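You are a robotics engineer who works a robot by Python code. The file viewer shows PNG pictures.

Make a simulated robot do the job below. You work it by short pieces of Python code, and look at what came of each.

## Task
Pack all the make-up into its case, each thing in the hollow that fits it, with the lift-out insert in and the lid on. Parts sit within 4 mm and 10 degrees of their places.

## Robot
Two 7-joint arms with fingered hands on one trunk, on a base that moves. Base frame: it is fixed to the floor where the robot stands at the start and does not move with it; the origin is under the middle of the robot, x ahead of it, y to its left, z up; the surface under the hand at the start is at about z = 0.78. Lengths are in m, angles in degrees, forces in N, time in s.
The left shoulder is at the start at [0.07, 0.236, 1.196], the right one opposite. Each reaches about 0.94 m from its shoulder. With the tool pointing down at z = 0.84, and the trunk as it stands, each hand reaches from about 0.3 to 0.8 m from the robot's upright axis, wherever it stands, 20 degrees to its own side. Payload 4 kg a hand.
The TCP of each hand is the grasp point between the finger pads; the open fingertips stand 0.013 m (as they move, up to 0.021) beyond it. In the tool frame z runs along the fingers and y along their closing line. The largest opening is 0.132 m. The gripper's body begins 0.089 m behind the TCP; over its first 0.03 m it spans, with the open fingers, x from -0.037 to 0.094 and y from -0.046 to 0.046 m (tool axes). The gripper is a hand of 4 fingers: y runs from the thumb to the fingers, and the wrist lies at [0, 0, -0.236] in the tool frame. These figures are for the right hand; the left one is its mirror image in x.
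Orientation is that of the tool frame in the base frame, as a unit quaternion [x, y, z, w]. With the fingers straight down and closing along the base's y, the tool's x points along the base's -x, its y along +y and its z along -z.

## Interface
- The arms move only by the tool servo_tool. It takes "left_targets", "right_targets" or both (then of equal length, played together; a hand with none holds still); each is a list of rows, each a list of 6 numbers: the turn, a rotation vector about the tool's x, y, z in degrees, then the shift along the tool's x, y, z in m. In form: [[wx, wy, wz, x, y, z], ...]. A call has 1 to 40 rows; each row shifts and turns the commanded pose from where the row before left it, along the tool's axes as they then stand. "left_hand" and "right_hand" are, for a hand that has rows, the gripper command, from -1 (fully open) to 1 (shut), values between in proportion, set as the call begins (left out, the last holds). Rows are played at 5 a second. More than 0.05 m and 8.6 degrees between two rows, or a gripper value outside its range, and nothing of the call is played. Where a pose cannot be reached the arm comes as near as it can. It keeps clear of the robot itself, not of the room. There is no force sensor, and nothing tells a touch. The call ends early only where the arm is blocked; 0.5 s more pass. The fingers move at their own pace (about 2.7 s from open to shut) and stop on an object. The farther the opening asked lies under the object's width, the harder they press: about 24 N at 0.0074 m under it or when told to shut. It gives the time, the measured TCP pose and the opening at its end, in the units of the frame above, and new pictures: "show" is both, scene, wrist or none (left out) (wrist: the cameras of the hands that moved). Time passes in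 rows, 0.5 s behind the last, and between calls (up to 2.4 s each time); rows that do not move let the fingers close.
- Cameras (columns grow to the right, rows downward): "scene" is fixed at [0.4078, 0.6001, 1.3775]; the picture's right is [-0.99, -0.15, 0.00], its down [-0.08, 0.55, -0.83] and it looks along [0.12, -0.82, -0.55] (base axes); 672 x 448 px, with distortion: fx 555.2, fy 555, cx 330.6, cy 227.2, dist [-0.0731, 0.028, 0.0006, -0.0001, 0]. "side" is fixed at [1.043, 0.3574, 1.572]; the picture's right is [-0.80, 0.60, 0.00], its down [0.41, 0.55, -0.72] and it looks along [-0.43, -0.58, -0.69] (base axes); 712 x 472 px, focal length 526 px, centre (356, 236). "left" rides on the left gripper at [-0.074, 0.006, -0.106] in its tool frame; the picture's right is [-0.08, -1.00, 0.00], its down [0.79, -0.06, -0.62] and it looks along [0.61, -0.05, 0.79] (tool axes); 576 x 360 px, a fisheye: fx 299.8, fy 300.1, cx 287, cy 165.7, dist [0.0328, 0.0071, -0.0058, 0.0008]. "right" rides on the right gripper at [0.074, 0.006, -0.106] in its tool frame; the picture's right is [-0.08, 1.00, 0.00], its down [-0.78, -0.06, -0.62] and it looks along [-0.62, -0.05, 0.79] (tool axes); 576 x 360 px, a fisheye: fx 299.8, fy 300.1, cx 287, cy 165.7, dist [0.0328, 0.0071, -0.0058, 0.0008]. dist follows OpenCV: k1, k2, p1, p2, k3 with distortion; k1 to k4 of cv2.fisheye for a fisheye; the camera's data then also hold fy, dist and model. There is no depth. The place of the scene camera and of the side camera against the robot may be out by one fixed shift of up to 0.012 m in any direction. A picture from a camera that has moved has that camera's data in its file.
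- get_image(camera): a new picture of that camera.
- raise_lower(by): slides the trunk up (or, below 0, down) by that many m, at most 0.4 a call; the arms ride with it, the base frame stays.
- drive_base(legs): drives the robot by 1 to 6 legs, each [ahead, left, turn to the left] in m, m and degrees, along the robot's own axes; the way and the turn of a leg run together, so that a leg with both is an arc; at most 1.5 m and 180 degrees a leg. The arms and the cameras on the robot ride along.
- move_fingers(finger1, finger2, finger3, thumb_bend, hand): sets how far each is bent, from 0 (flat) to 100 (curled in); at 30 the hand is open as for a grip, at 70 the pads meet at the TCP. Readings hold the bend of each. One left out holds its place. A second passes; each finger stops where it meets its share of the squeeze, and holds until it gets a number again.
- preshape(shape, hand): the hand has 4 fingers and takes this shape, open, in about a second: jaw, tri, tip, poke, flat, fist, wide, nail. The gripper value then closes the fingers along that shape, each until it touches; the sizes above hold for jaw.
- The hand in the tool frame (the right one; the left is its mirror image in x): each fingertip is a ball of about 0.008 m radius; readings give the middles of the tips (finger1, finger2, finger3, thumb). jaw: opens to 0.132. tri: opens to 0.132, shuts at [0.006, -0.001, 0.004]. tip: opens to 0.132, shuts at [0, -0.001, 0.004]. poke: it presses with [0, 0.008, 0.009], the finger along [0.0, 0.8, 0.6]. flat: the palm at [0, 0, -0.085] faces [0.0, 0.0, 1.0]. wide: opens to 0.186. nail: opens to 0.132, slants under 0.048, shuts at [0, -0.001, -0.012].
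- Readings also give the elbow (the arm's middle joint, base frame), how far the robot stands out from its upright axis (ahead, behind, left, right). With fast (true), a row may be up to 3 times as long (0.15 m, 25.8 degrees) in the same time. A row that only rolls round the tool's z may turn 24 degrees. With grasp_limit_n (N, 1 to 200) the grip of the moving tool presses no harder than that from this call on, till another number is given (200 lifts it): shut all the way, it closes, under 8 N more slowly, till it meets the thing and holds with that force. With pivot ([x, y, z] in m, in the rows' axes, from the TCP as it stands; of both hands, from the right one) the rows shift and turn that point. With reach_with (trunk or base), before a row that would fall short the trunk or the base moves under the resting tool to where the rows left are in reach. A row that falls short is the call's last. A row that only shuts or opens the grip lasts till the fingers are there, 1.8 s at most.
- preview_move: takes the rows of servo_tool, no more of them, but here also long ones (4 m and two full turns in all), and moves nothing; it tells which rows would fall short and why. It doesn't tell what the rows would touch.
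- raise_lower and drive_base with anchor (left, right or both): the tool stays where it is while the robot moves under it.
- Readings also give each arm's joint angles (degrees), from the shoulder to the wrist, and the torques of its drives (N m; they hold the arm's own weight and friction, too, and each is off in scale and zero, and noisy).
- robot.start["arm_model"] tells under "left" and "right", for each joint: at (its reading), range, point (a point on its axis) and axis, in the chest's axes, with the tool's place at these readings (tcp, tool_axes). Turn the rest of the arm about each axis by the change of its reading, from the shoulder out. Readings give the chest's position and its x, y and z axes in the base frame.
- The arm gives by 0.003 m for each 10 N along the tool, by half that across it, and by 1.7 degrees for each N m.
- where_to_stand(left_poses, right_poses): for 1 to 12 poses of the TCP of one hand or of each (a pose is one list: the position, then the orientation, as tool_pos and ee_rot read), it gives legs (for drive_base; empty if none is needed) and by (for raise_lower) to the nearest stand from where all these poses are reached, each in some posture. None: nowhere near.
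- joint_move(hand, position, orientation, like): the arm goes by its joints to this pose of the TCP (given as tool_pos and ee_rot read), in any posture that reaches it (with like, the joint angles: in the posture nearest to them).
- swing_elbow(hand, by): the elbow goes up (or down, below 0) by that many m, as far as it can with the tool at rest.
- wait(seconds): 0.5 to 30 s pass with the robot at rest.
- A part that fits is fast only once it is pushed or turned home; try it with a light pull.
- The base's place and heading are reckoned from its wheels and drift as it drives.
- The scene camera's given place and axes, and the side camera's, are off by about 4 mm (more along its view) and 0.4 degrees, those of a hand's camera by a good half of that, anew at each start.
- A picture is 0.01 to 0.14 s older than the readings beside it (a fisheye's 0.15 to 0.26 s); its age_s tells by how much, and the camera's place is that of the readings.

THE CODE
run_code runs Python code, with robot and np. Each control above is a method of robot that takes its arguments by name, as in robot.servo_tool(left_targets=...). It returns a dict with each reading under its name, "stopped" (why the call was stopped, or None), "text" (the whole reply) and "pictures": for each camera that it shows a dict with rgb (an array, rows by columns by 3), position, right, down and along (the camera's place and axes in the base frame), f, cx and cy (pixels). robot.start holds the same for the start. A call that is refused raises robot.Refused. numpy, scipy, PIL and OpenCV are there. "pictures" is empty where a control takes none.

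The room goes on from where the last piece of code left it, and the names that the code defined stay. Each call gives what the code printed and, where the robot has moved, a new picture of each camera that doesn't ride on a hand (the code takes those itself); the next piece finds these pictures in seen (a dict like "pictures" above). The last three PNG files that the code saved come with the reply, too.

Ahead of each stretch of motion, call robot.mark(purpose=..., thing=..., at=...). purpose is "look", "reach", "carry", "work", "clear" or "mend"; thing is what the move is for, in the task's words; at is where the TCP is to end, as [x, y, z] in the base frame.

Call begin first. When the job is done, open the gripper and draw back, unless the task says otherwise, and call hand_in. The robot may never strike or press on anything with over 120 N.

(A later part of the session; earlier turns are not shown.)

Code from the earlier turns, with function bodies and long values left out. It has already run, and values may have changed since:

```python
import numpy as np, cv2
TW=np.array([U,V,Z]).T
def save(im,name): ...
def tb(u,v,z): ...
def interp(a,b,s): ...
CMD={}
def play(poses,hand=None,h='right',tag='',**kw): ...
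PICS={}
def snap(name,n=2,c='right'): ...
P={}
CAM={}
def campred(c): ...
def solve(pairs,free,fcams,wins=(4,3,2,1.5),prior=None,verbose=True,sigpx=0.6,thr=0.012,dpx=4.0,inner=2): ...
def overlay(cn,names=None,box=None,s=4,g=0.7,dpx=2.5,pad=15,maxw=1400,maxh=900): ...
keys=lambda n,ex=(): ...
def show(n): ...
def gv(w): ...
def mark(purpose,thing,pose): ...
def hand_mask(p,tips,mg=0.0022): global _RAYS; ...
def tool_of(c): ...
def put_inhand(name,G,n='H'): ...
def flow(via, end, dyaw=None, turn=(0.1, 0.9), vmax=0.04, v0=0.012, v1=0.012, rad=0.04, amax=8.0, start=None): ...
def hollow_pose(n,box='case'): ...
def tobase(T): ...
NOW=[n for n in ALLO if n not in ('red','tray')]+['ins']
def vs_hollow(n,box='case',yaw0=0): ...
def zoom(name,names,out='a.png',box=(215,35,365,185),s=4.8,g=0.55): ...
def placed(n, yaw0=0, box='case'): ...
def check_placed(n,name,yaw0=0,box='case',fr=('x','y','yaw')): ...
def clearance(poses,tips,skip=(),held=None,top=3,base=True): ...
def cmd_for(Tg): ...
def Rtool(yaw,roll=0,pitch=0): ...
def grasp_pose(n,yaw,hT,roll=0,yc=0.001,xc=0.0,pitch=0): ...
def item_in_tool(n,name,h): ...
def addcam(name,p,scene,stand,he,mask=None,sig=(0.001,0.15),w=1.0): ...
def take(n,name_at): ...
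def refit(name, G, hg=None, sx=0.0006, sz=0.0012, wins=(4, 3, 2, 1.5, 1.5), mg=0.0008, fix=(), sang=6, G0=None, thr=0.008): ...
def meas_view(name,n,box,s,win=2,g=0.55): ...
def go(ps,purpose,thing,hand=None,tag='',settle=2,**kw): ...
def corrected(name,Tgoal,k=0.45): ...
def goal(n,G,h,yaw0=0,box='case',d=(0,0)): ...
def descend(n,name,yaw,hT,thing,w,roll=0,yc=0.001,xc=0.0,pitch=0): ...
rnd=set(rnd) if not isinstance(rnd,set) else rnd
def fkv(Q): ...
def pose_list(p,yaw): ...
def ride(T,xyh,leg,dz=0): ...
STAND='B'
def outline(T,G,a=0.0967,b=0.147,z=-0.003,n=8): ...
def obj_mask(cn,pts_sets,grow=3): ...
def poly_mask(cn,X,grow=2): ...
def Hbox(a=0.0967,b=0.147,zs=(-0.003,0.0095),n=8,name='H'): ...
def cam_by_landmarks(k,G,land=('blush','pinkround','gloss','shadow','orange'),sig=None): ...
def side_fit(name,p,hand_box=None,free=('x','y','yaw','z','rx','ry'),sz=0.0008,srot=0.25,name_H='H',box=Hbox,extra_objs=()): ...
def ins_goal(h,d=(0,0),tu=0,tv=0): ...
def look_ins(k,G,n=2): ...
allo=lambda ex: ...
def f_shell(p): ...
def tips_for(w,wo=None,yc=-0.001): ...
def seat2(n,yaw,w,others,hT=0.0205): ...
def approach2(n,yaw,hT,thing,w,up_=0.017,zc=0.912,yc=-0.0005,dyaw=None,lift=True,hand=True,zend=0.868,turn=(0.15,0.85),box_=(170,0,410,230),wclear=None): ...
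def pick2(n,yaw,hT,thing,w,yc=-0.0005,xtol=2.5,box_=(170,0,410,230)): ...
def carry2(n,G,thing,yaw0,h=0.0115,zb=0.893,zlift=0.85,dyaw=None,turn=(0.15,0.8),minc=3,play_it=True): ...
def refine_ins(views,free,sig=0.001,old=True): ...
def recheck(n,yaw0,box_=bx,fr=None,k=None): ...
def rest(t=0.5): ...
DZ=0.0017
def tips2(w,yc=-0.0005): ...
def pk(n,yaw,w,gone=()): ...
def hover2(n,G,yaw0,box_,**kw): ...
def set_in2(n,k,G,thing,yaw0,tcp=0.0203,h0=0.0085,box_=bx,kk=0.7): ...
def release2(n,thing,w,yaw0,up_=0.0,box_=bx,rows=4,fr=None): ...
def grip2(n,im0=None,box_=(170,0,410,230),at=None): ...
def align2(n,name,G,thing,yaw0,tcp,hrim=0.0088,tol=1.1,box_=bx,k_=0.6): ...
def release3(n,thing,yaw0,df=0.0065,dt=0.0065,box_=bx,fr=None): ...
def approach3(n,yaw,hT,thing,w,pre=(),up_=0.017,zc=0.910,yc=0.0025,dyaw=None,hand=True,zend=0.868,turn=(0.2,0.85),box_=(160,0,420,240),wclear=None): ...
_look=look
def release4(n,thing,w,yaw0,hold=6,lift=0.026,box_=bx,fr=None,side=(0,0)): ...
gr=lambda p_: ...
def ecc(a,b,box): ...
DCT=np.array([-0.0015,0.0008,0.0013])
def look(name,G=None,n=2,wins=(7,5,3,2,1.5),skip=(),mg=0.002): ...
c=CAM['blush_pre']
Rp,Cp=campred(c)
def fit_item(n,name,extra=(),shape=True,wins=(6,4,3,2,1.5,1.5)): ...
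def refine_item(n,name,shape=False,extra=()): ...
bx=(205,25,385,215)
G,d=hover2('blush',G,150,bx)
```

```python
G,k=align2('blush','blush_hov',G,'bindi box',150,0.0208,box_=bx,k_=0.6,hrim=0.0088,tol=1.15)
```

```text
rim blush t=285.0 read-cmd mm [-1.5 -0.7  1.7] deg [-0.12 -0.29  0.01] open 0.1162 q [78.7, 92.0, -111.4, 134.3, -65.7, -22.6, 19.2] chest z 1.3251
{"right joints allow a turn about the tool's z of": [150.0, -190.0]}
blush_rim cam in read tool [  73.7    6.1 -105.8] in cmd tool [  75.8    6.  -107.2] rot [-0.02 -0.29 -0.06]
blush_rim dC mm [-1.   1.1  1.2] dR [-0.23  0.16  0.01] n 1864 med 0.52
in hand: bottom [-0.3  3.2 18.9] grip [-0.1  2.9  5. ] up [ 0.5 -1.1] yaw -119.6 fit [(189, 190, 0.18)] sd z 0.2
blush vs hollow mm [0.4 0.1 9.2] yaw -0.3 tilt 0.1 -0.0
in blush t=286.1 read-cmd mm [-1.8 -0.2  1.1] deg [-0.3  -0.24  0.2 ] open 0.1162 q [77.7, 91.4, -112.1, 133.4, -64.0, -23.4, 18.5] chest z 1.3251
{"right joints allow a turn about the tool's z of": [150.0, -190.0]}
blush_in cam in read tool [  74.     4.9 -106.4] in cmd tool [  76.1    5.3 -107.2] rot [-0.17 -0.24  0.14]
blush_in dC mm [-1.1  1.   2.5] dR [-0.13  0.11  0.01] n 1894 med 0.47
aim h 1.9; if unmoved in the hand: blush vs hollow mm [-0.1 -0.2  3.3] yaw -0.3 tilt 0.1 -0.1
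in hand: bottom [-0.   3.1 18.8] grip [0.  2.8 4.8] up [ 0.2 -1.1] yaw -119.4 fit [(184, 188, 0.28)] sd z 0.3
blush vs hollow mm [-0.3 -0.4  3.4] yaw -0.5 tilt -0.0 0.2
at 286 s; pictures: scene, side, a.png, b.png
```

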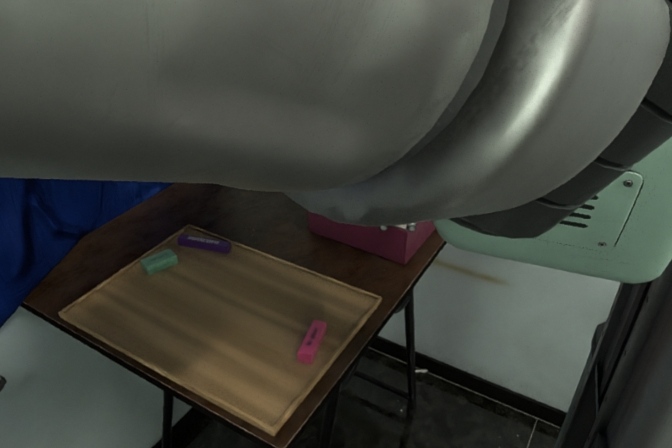

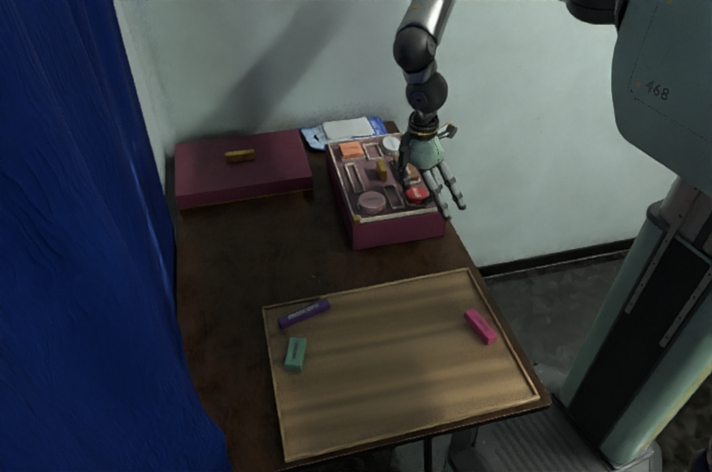

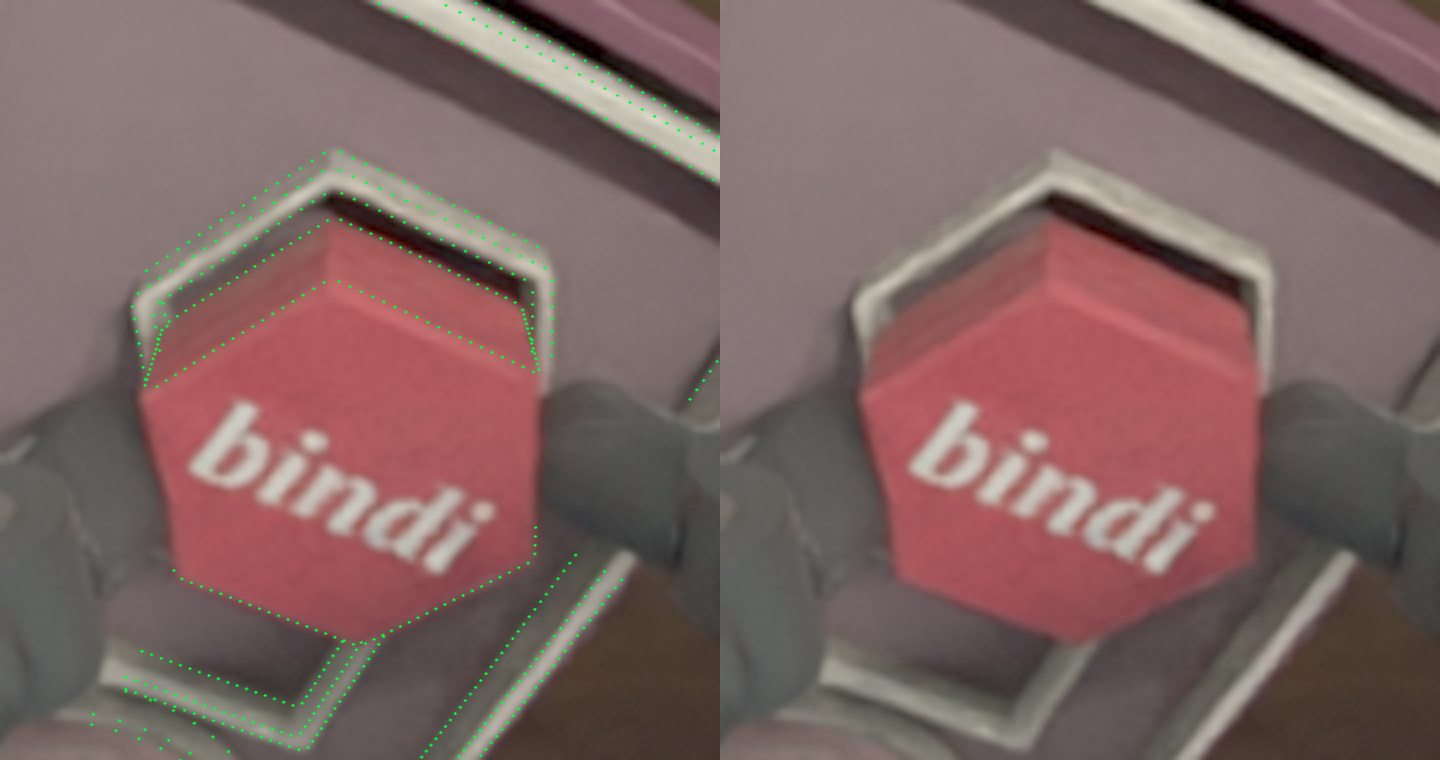

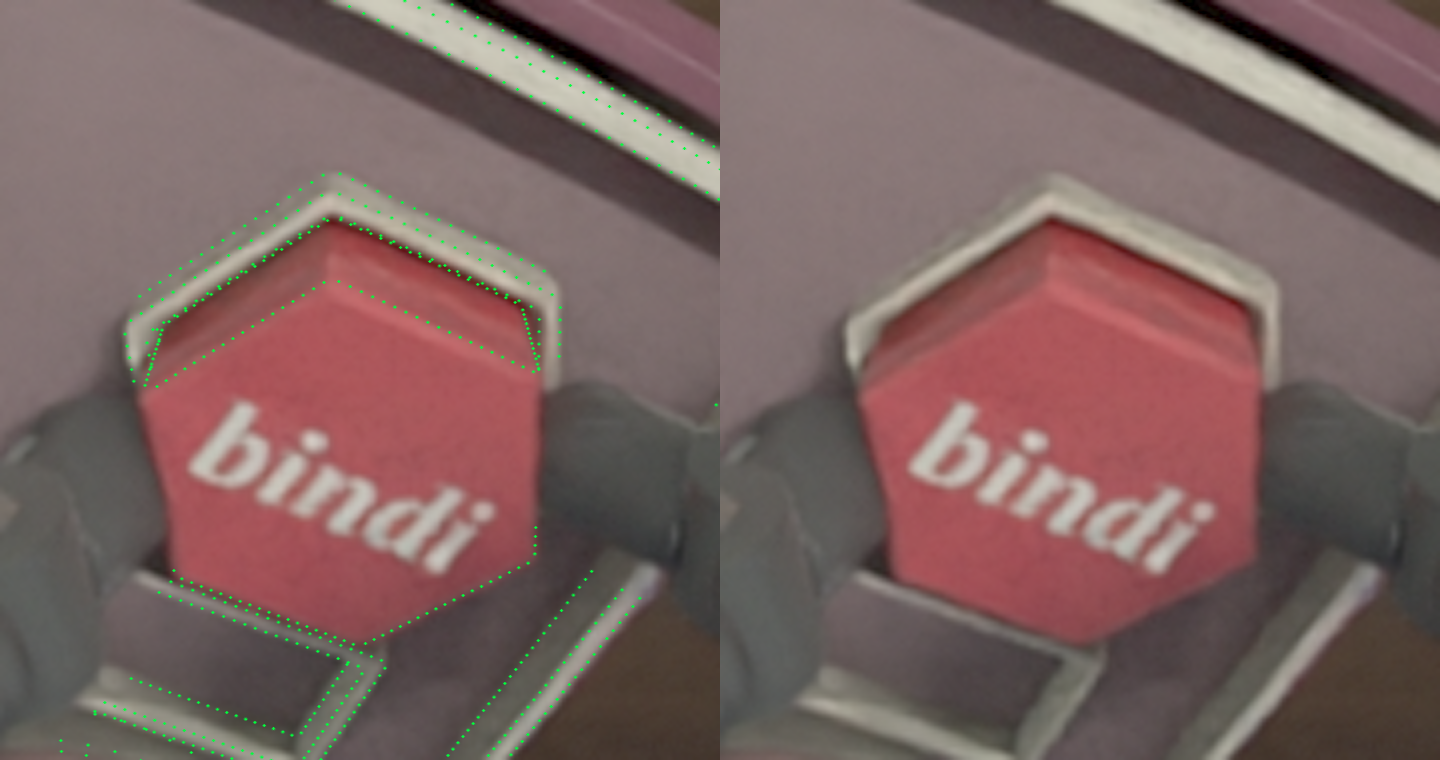

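```python
def release4(n,thing,w,yaw0,hold=6,lift=0.026,box_=bx,fr=None,side=(0,0)):
    Tt=tobase(tool_of(CAM[n+'_in'])); print(clearance([Tt],tips_for(w),top=4))
    T=CMD['right']; T1=(T[0],T[1]+tb(side[0],side[1],lift)); mark('clear',thing,T1)
    ps=[T]*hold+[interp(T,T1,0.15),interp(T,T1,0.55),T1]
    r=play(ps,hand=gv(w),tag='release '+n); print(np.round(np.array(r['right_fingertips'])*1000,1).tolist())
    m=placed(n,yaw0,'ins'); P[m+'.x'],P[m+'.y']=0.5*(P[m+'.x']+P['H.x']),0.5*(P[m+'.y']+P['H.y'])
    look(n+'_rel',skip=(m,)); PICS[n+'_rel']['contact']=True
    check_placed(n,n+'_rel',yaw0,'ins',fr=('x','y','yaw')); zoom(n+'_rel',['ins',m],'c.png',box_,4); bak={k:P[k] for k in keys(m)}
    check_placed(n,n+'_rel',yaw0,'ins',fr=('x','y','yaw','dz','rx','ry')); P.update(bak)
release4('blush','bindi box',0.059,150,hold=5,box_=(205,5,385,195))
```

```text
[('ins:blush:f2', 4.2, 0), ('shell:wall:f2', 10.7, 0), ('shadow_p::f4', 15.6, 0), ('pinkround_p::f4', 48.0, 0)]
release blush t=290.0 read-cmd mm [-1.9 -0.3 -0.1] deg [-0.3  -0.24  0.2 ] open 0.06 q [79.7, 93.4, -108.6, 136.5, -69.4, -20.8, 21.1] chest z 1.3251
{"right joints allow a turn about the tool's z of": [150.0, -190.0]}
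[[23.0, 101.8, -12.4], [0.1, 37.9, 5.4], [-22.9, 101.4, -12.3], [-0.3, -38.6, 3.3]]
blush_rel cam in read tool [  73.8    4.7 -107.1] in cmd tool [  76.1    5.1 -106.7] rot [-0.05 -0.16  0.11]
blush_rel dC mm [-1.9  1.4  1.2] dR [-0.04  0.16 -0.03] n 2100 med 0.52
blush placed: off mm [-0.6  0.3  0. ] yaw 0.1 tilt 0.0 0.0 [(173, 174, 0.33056958335865116)]
blush placed: off mm [ 0.4  0.4 -0.9] yaw 0.2 tilt -0.4 -2.0 [(184, 188, 0.3534561820009594)]
at 290 s; pictures: scene, side, c.png
```

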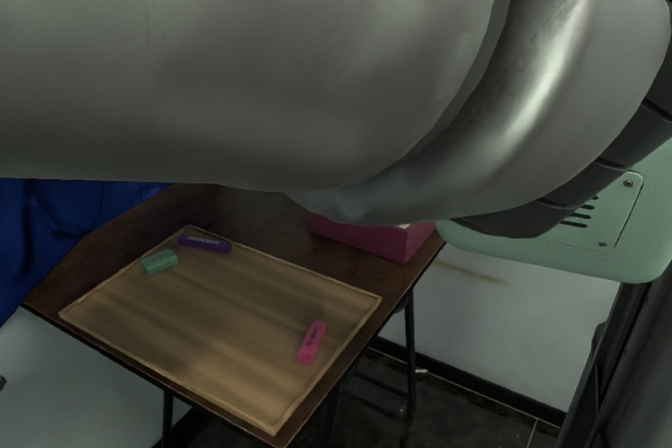

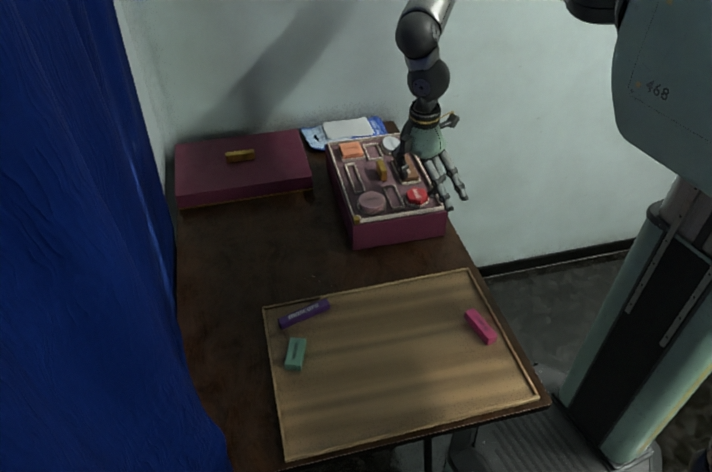

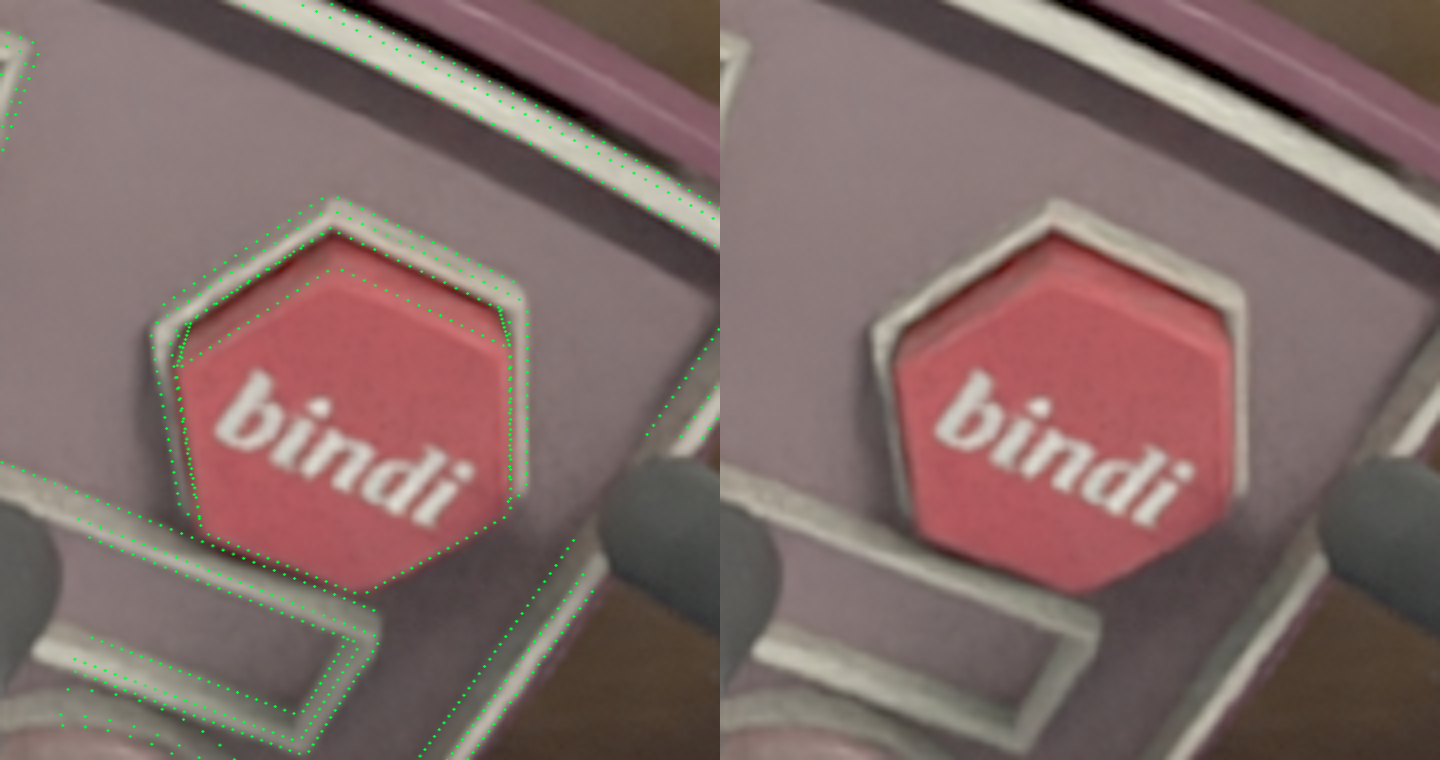

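```python
def seat3(n,yaw,tips,yc,hT=0.021):
    Rh,t=hollow_pose(n,'ins'); R=Rtool(yaw); T=tobase((R,t+[0,0,hT]-R[:,1]*yc)); return clearance([T],np.array(tips),top=5)
idle=[[0.023,0.102,-0.012+DZ],[-0.023,0.102,-0.012+DZ]]
for n,L in (('gloss',0.0704),('mint',0.0566)):
    print(n,seat3(n,-0.8,[idle[0],[0,0.004+L/2+0.006+0.008,0.005+DZ],idle[1],[0,0.004-L/2-0.008,0.006+DZ]],0.004))
print('mascara',seat3('mascara',-90.8,[idle[0],[0,0.0225,0.005+DZ],idle[1],[0,-0.024,0.004+DZ]],0.003))
approach3('gloss',P['gloss.yaw']+90,0.021,'lip gloss',0.085,zc=0.905,up_=0.018,box_=(140,0,440,240))
```

```text
gloss [('ins:gloss:f4', -1.7, 0), ('shell:wall:f4', 7.6, 0), ('blush_p::f2', 24.4, 0), ('shadow_p::f4', 25.7, 0), ('pinkround_p::f2', 27.9, 0)]
mint [('ins:mint:f4', -1.7, 0), ('shell:wall:f4', 7.6, 0), ('shadow_p::f1', 11.0, 0), ('orange_p::f4', 18.3, 0), ('oval_p::f4', 22.5, 0)]
mascara [('ins:mascara:f2', 2.6, 0), ('shell:wall:f4', 9.6, 0), ('shadow_p::f4', 56.2, 0), ('pinkround_p::f4', 62.4, 0), ('orange_p::f4', 64.2, 0)]
13 clear [('gloss::f2', 8.6, 10), ('blush_p::f4', 20.7, 0), ('ins:edge:f4', 24.6, 1), ('ins:blush:f4', 30.4, 0)] | at grasp []
pre gloss t=293.9 read-cmd mm [-1.7 -0.8  0.2] deg [ 0.2  -0.36 -0.06] open 0.0818 q [76.1, 22.5, -117.5, 123.7, -68.9, -29.1, 96.3] chest z 1.3265
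{"right joints allow a turn about the tool's z of": [80.0, -280.0]}
[[23.0, 101.8, -12.4], [0.1, 49.8, 4.4], [-22.9, 101.4, -12.3], [0.4, -51.7, 3.3]]
gloss_pre cam in read tool [  73.6    6.  -106.3] in cmd tool [  76.1    5.9 -106. ] rot [ 0.19 -0.28 -0.18]
[(260, 267, 0.21780231134674635)]
gloss {'x': 472.3, 'y': 220.7, 'yaw': -75.9, 'a': 70.6, 'b': 19.4, 'h': 19.7}
gloss in tool mm [-0.7  2.3 22.5] tool yaw 13.8 tool z [ 0.009 -0.004 -1.   ]
at 294 s; pictures: scene, side
```

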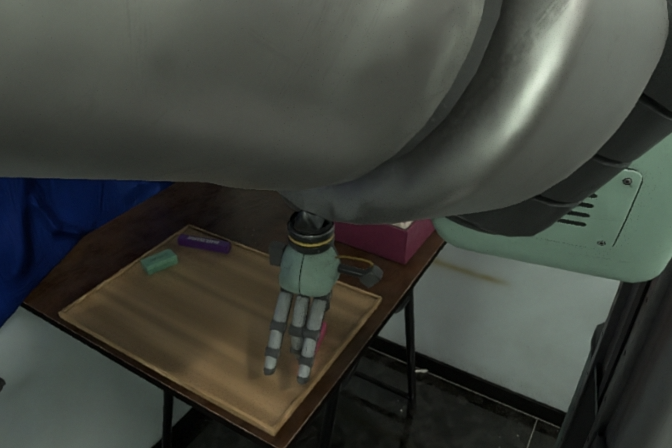

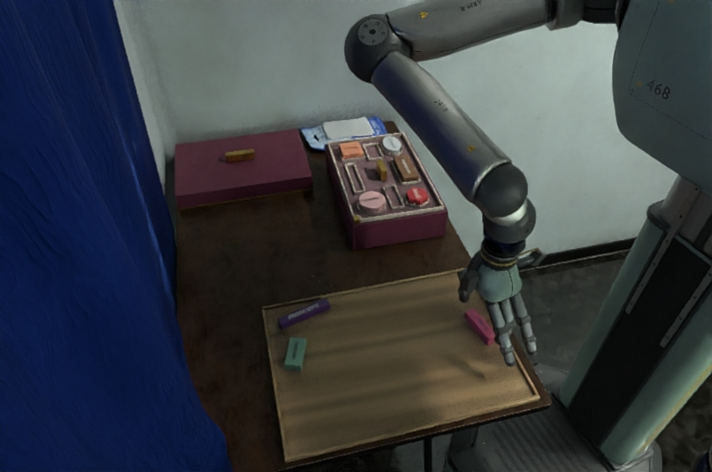

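```python
import inspect
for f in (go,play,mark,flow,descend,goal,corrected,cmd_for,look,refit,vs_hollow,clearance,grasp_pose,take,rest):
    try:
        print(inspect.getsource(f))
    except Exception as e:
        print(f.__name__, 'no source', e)
save(np.hstack([overlay('gloss_pre',['gloss'],(140,0,440,240),3.2,g=0.7),meas_view('gloss_pre','gloss',(140,0,440,240),3.2)]),'a.png')
print(NOW, bx)
```

```text
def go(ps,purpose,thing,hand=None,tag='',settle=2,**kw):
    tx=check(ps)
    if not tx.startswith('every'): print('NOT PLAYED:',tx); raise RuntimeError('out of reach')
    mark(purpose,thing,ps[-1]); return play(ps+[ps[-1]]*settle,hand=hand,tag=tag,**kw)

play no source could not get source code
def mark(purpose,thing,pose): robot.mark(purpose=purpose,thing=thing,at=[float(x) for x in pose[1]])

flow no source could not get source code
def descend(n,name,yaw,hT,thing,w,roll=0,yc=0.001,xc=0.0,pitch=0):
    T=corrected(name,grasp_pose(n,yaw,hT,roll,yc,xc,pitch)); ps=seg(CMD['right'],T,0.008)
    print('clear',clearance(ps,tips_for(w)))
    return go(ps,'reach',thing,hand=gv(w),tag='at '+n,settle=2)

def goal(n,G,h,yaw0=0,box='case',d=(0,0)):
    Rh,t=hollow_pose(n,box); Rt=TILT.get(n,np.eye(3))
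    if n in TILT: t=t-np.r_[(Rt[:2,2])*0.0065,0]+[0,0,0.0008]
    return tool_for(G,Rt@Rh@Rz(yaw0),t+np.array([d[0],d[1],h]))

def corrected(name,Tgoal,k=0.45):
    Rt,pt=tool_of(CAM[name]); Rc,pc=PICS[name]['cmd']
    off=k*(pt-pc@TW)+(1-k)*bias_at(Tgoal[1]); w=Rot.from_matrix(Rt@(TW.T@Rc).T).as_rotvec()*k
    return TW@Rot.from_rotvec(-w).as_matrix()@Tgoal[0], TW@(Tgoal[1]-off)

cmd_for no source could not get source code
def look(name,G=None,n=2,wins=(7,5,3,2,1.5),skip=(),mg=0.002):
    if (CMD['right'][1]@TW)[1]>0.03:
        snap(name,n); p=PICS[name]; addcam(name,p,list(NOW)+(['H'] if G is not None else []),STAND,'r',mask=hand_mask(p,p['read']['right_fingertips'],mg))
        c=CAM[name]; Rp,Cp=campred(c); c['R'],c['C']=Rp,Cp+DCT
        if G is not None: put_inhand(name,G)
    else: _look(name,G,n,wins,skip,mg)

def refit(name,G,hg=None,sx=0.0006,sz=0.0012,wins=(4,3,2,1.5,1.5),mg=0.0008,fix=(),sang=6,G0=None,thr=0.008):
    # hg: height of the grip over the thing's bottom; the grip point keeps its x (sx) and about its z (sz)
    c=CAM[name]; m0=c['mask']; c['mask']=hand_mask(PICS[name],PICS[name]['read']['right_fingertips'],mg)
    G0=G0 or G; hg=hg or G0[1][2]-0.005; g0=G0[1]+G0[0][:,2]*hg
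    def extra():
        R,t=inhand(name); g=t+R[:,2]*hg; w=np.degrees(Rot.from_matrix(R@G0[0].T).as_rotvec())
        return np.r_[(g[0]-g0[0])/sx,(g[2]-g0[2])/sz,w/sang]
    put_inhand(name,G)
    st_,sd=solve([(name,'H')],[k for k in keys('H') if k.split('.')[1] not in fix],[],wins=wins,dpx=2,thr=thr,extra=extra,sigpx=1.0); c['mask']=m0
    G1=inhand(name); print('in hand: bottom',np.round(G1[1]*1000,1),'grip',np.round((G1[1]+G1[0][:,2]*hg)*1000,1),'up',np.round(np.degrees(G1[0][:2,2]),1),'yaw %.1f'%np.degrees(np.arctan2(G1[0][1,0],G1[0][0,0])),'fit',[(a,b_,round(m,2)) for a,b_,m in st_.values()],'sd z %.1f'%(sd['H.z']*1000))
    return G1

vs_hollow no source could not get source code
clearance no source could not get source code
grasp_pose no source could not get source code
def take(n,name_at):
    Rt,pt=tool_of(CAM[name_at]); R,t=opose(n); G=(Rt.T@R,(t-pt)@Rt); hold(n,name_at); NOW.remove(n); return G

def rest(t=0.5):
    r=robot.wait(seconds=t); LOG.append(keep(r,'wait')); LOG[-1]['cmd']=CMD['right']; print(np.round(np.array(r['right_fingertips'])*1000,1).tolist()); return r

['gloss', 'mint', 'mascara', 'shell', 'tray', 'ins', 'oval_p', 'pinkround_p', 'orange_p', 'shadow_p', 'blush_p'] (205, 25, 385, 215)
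at 294 s; pictures: a.png
```

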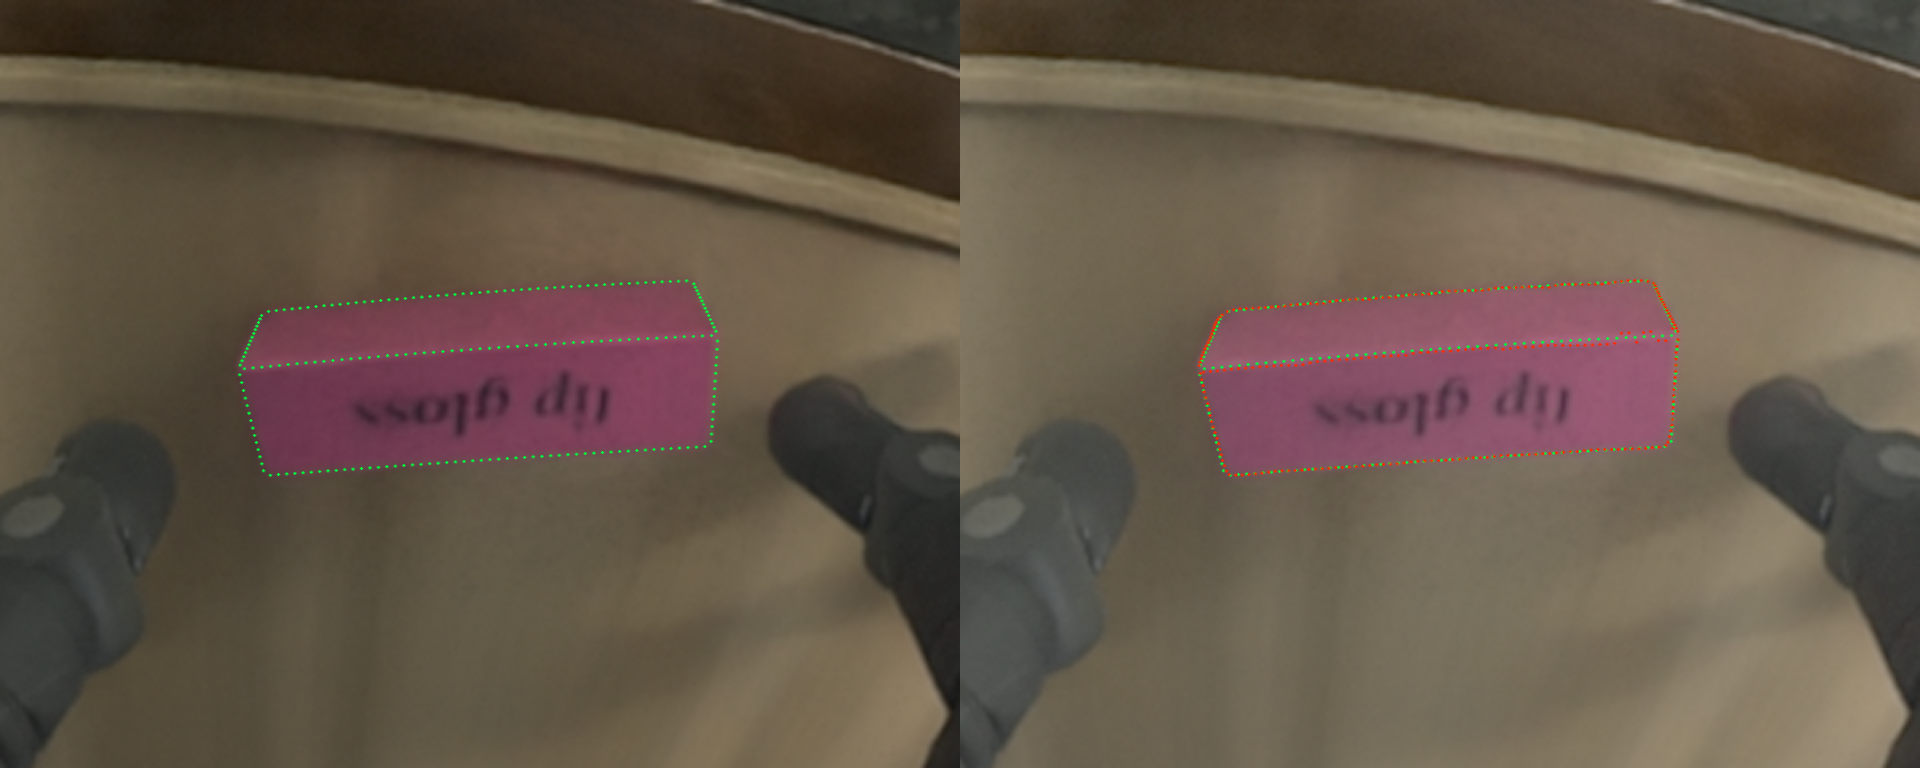

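```python
G,G0=pick2('gloss',P['gloss.yaw']+90,0.021,'lip gloss',0.085,yc=0.0025,box_=(140,0,440,240),xtol=3)
```

```text
clear [('gloss::f2', 5.2, 3)]
at gloss t=295.2 read-cmd mm [-2.6 -1.4  1.4] deg [-0.08 -0.3  -0.3 ] open 0.0818 q [74.1, 23.0, -118.3, 121.2, -66.6, -30.4, 92.3] chest z 1.3265
{"right joints allow a turn about the tool's z of": [80.0, -270.0]}
gloss_at cam in read tool [  73.     6.4 -106.6] in cmd tool [  76.4    5.1 -107.6] rot [-0.02 -0.43 -0.23]
[(277, 291, 0.2512919278295518)]
gloss {'x': 473.5, 'y': 222.3, 'yaw': -76.1, 'a': 71.2, 'b': 20.2, 'h': 18.8}
gloss in tool mm [-1.   3.6  5.7] tool yaw 14.1 tool z [ 0.007  0.002 -1.   ]
pinch t 296.5 [[23.0, 101.8, -12.4], [0.1, 46.8, 5.1], [-22.9, 101.4, -12.3], [0.5, -35.2, 4.0]] [1.0, 47.0, 1.0, 54.0] 0.1267
gloss_grip cam in read tool [  73.     6.2 -106.5] in cmd tool [  76.4    5.  -107.6] rot [-0.06 -0.43 -0.23]
in hand: bottom [-1.   6.2 21. ] grip [-0.9  6.6  4.4] up [0.6 1.3] yaw -89.6 fit [(237, 246, 0.14)] sd z 0.3
at 296 s; pictures: scene, side, a.png
```

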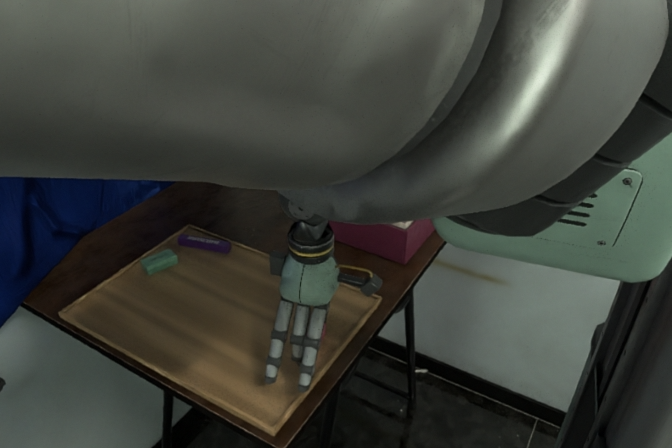

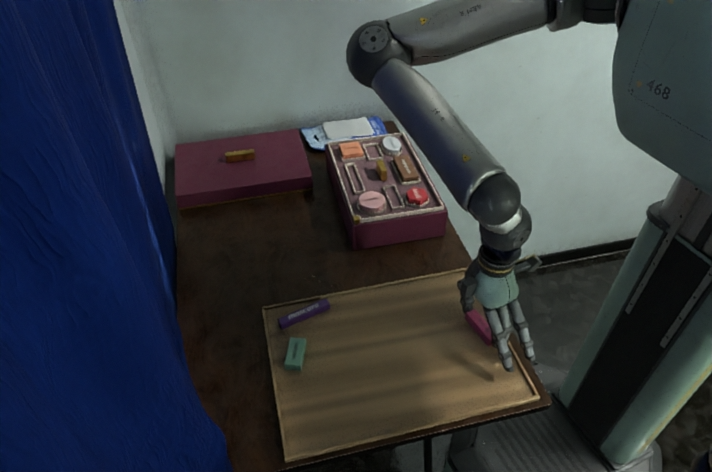

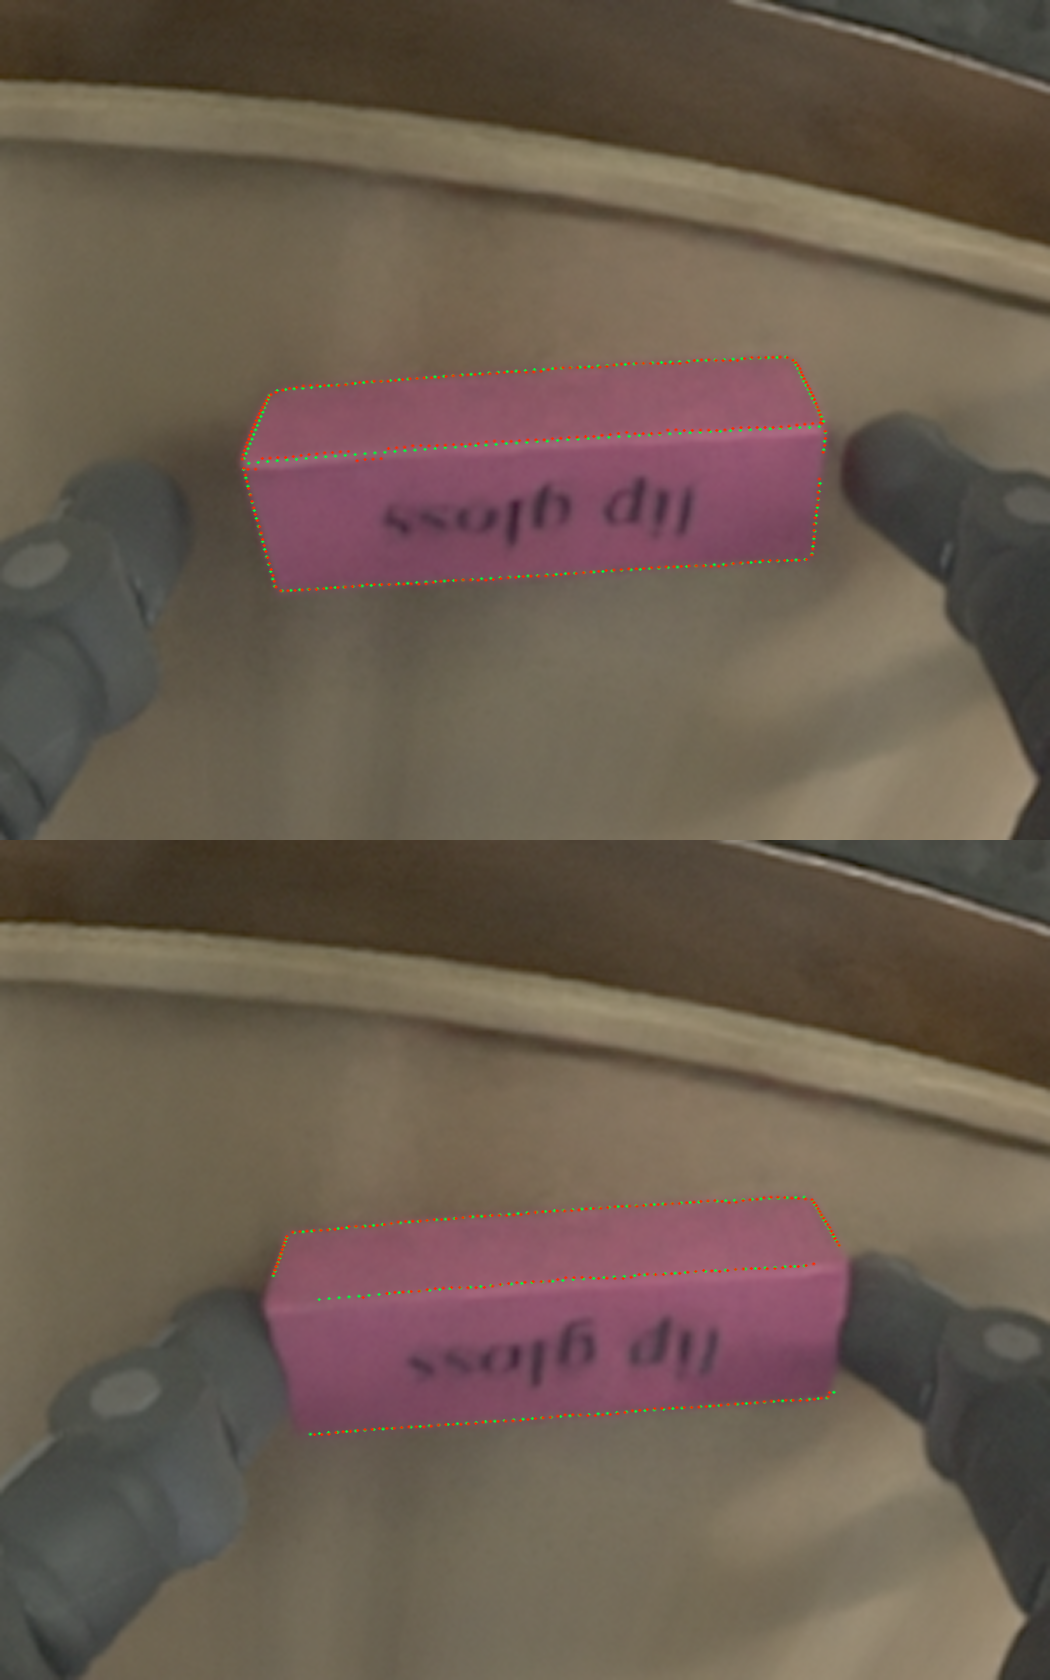

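```python
carry2('gloss',G,'lip gloss',90,zb=0.886,h=0.0115,play_it=False)
print(hollow_pose('gloss','ins')[1], [ (k,round(P[k]*1000,1)) for k in P if k.startswith('ins.') and 'gloss' in k], [(k,round(P[k],4)) for k in keys('gloss')])
```

```text
14 end yaw -0.4 [-1.3  0.6  0. ] clear [('ins:gloss:held', 3.7, 12), ('shell:wall:held', 14.3, 12), ('pinkround_p::held', 19.3, 12), ('blush_p::held', 20.2, 8), ('ins:handle:f4', 22.3, 10)]
seated [('ins:gloss:f4', 0.3, 0), ('shell:wall:f4', 10.4, 0), ('blush_p::f2', 18.7, 0), ('pinkround_p::f2', 24.6, 0), ('shadow_p::f4', 24.7, 0)]
[ 0.541 -0.103  0.851] [('ins.glossa', np.float64(72.9)), ('ins.glossb', np.float64(22.7)), ('ins.glossx', np.float64(4.0)), ('ins.glossy', np.float64(-85.0))] [('gloss.x', np.float64(0.4735)), ('gloss.y', np.float64(0.2223)), ('gloss.yaw', np.float64(-76.1248)), ('gloss.a', np.float64(0.0712)), ('gloss.b', np.float64(0.0202)), ('gloss.h', np.float64(0.0188))]
at 296 s; pictures: none, as the robot has not moved
```

```python
carry2('gloss',G,'lip gloss',90,zb=0.886,h=0.0115)
bg=(140,10,440,230)
G,d=hover2('gloss',G,90,bg)
```

```text
14 end yaw -0.4 [-1.3  0.6  0. ] clear [('ins:gloss:held', 3.7, 12), ('shell:wall:held', 14.3, 12), ('pinkround_p::held', 19.3, 12), ('blush_p::held', 20.2, 8), ('ins:handle:f4', 22.3, 10)]
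seated [('ins:gloss:f4', 0.3, 0), ('shell:wall:f4', 10.4, 0), ('blush_p::f2', 18.7, 0), ('pinkround_p::f2', 24.6, 0), ('shadow_p::f4', 24.7, 0)]
hover gloss t=300.4 read-cmd mm [-1.9  0.1  0.2] deg [ 0.05 -0.23 -0.22] open 0.1267 q [89.6, 91.7, -117.9, 125.8, -65.8, -15.0, 41.8] chest z 1.3265
{"right joints allow a turn about the tool's z of": [130.0, -210.0]}
gloss_hov cam in read tool [  72.6    5.6 -107.5] in cmd tool [  75.     5.6 -107.4] rot [ 0.05 -0.29 -0.32]
gloss_hov dC mm [-0.8 -0.1  0.7] dR [-0.07  0.4  -0.02] n 2090 med 0.59
in hand: bottom [-0.9  6.2 20.8] grip [-0.9  6.5  4.8] up [-0.1  1. ] yaw -89.7 fit [(246, 246, 0.18)] sd z 0.2
gloss vs hollow mm [-0.5 -0.8 11.3] yaw 0.2 tilt -0.1 0.6
at 300 s; pictures: scene, side
```

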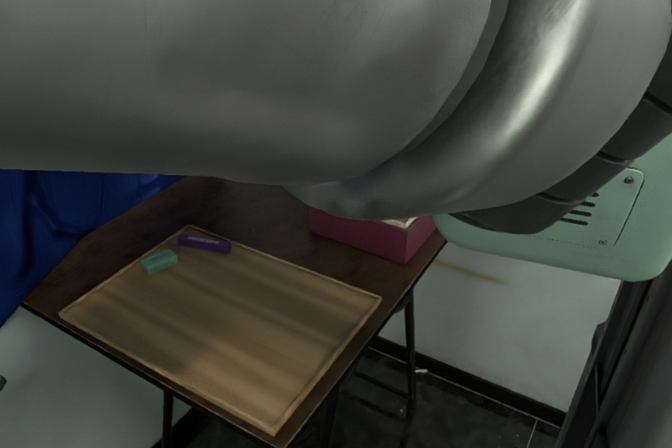

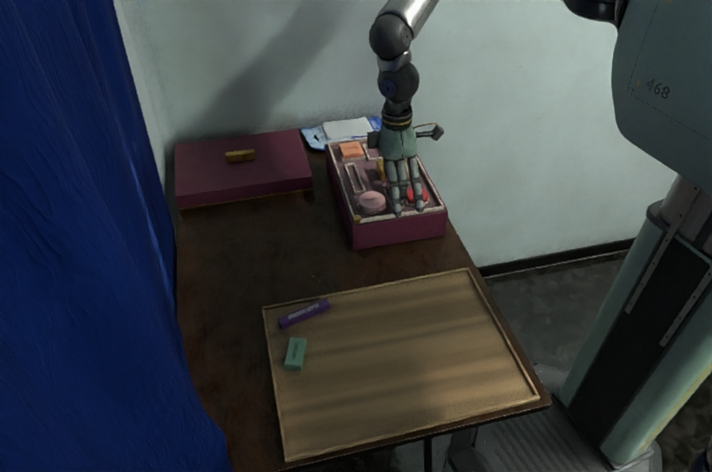

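```python
save(overlay('gloss_hov',['ins','H'],bg,4.5,g=0.7),'a.png')
```

```text
at 300 s; pictures: a.png
```

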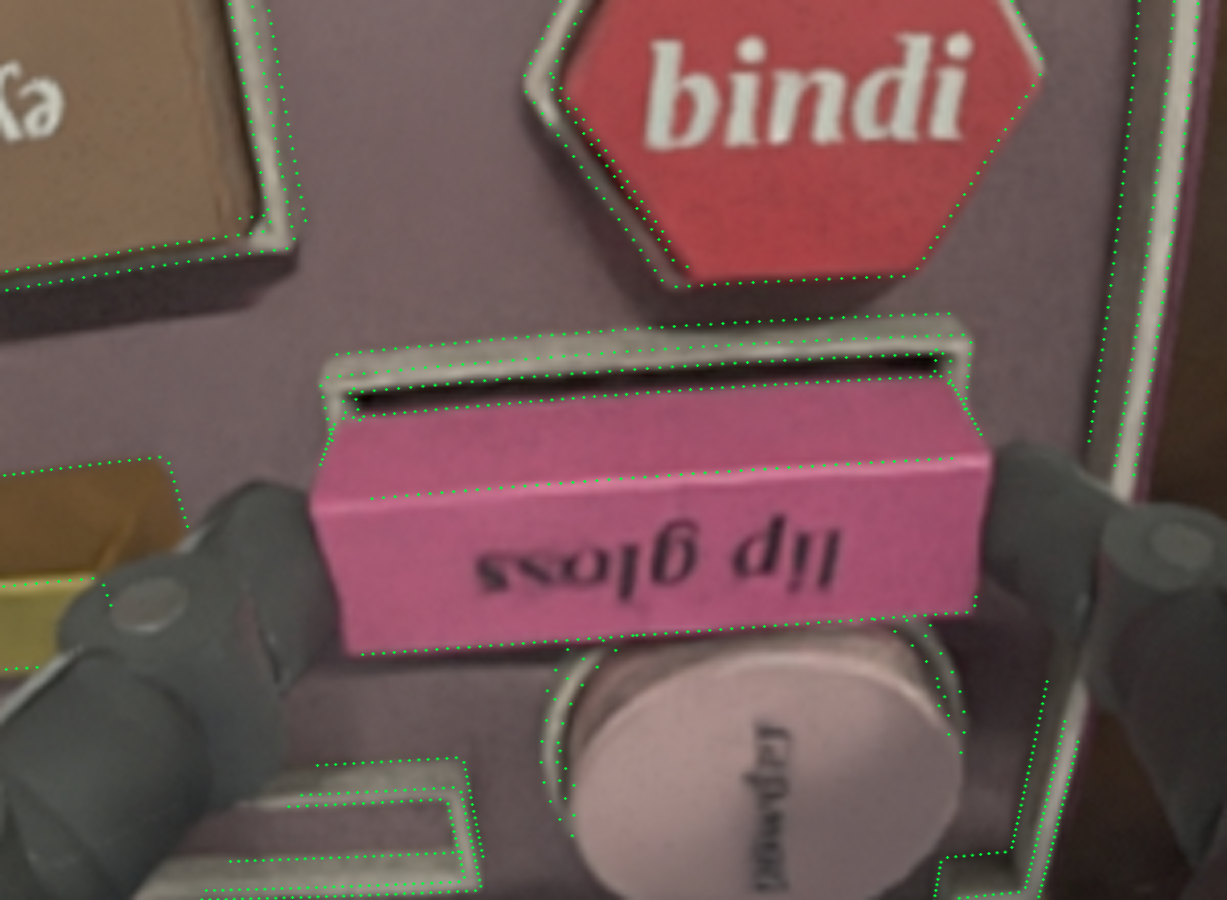

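```python
G,k=align2('gloss','gloss_hov',G,'lip gloss',90,0.0212,tol=0.9,box_=bg)
```

```text
rim gloss t=301.5 read-cmd mm [-2.5  0.4  0.4] deg [-0.22 -0.14 -0.16] open 0.1267 q [89.2, 91.9, -118.0, 126.0, -64.8, -15.7, 41.9] chest z 1.3265
{"right joints allow a turn about the tool's z of": [130.0, -210.0]}
gloss_rim cam in read tool [  72.1    7.5 -107.5] in cmd tool [  74.9    7.3 -107.7] rot [-0.09 -0.07 -0.15]
gloss_rim dC mm [-2.   0.6  1.6] dR [-0.07  0.24 -0.01] n 2143 med 0.63
in hand: bottom [-1.2  6.3 21. ] grip [-1.1  6.5  5.2] up [0.5 0.9] yaw -89.8 fit [(247, 247, 0.11)] sd z 0.2
gloss vs hollow mm [-1.2  1.3  9.4] yaw -0.0 tilt 0.2 -0.5
NOT SET IN
at 302 s; pictures: scene, side
```

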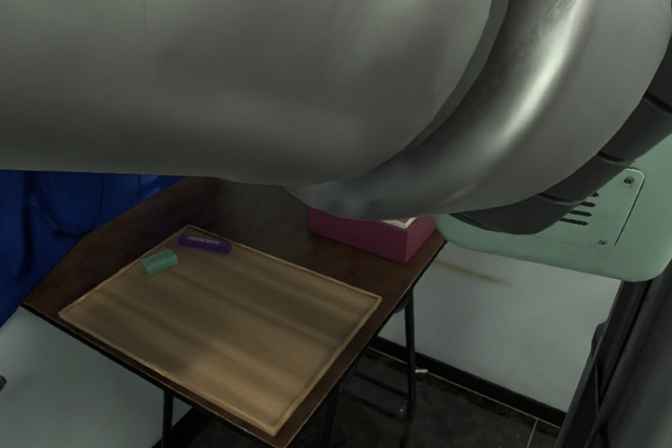

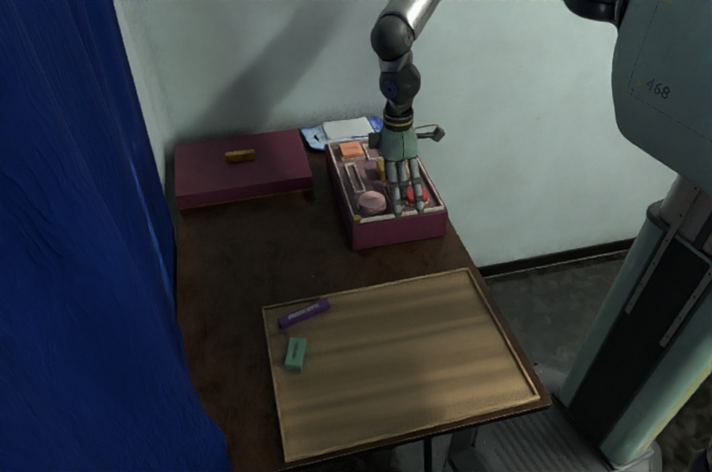

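```python
bg=(170,30,410,220)
G,k=align2('gloss',k,G,'lip gloss',90,0.0212,hrim=0.0078,tol=0.9,box_=bg,k_=0.75)
```

```text
rim gloss t=302.5 read-cmd mm [-2.  -0.9  1.5] deg [-0.15 -0.26 -0.01] open 0.1267 q [89.0, 91.5, -118.1, 125.4, -65.0, -15.4, 41.8] chest z 1.3265
{"right joints allow a turn about the tool's z of": [130.0, -210.0]}
gloss_rim1 cam in read tool [  74.1    7.2 -107.3] in cmd tool [  76.5    6.  -108.4] rot [-0.07 -0.2  -0.15]
gloss_rim1 dC mm [-1.1  1.1  1. ] dR [-0.01  0.34 -0.  ] n 2131 med 0.61
in hand: bottom [-1.2  6.3 21. ] grip [-1.1  6.5  5. ] up [0.4 0.8] yaw -89.9 fit [(247, 247, 0.14)] sd z 0.2
gloss vs hollow mm [-0.2  0.2  7.7] yaw 0.0 tilt 0.1 0.1
in gloss t=303.8 read-cmd mm [-0.9 -0.3  0.9] deg [-0.14  0.03 -0.11] open 0.1267 q [88.0, 90.7, -118.7, 124.6, -63.4, -15.9, 41.4] chest z 1.3265
{"right joints allow a turn about the tool's z of": [130.0, -210.0]}
gloss_in cam in read tool [  74.6    6.6 -105.6] in cmd tool [  75.5    5.9 -106.6] rot [-0.2  -0.09 -0.28]
gloss_in dC mm [-0.6  0.4  1.6] dR [-0.05  0.32 -0.05] n 2172 med 0.69
aim h 0.2; if unmoved in the hand: gloss vs hollow mm [ 0.2 -0.2 -0. ] yaw 0.0 tilt 0.0 0.1
in hand: bottom [-1.3  6.2 21.1] grip [-1.1  6.5  5.1] up [0.8 1. ] yaw -89.8 fit [(171, 171, 0.13)] sd z 0.2
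gloss vs hollow mm [ 0.4 -0.2 -0.1] yaw -0.1 tilt -0.2 -0.4
at 304 s; pictures: scene, side, a.png, b.png
```

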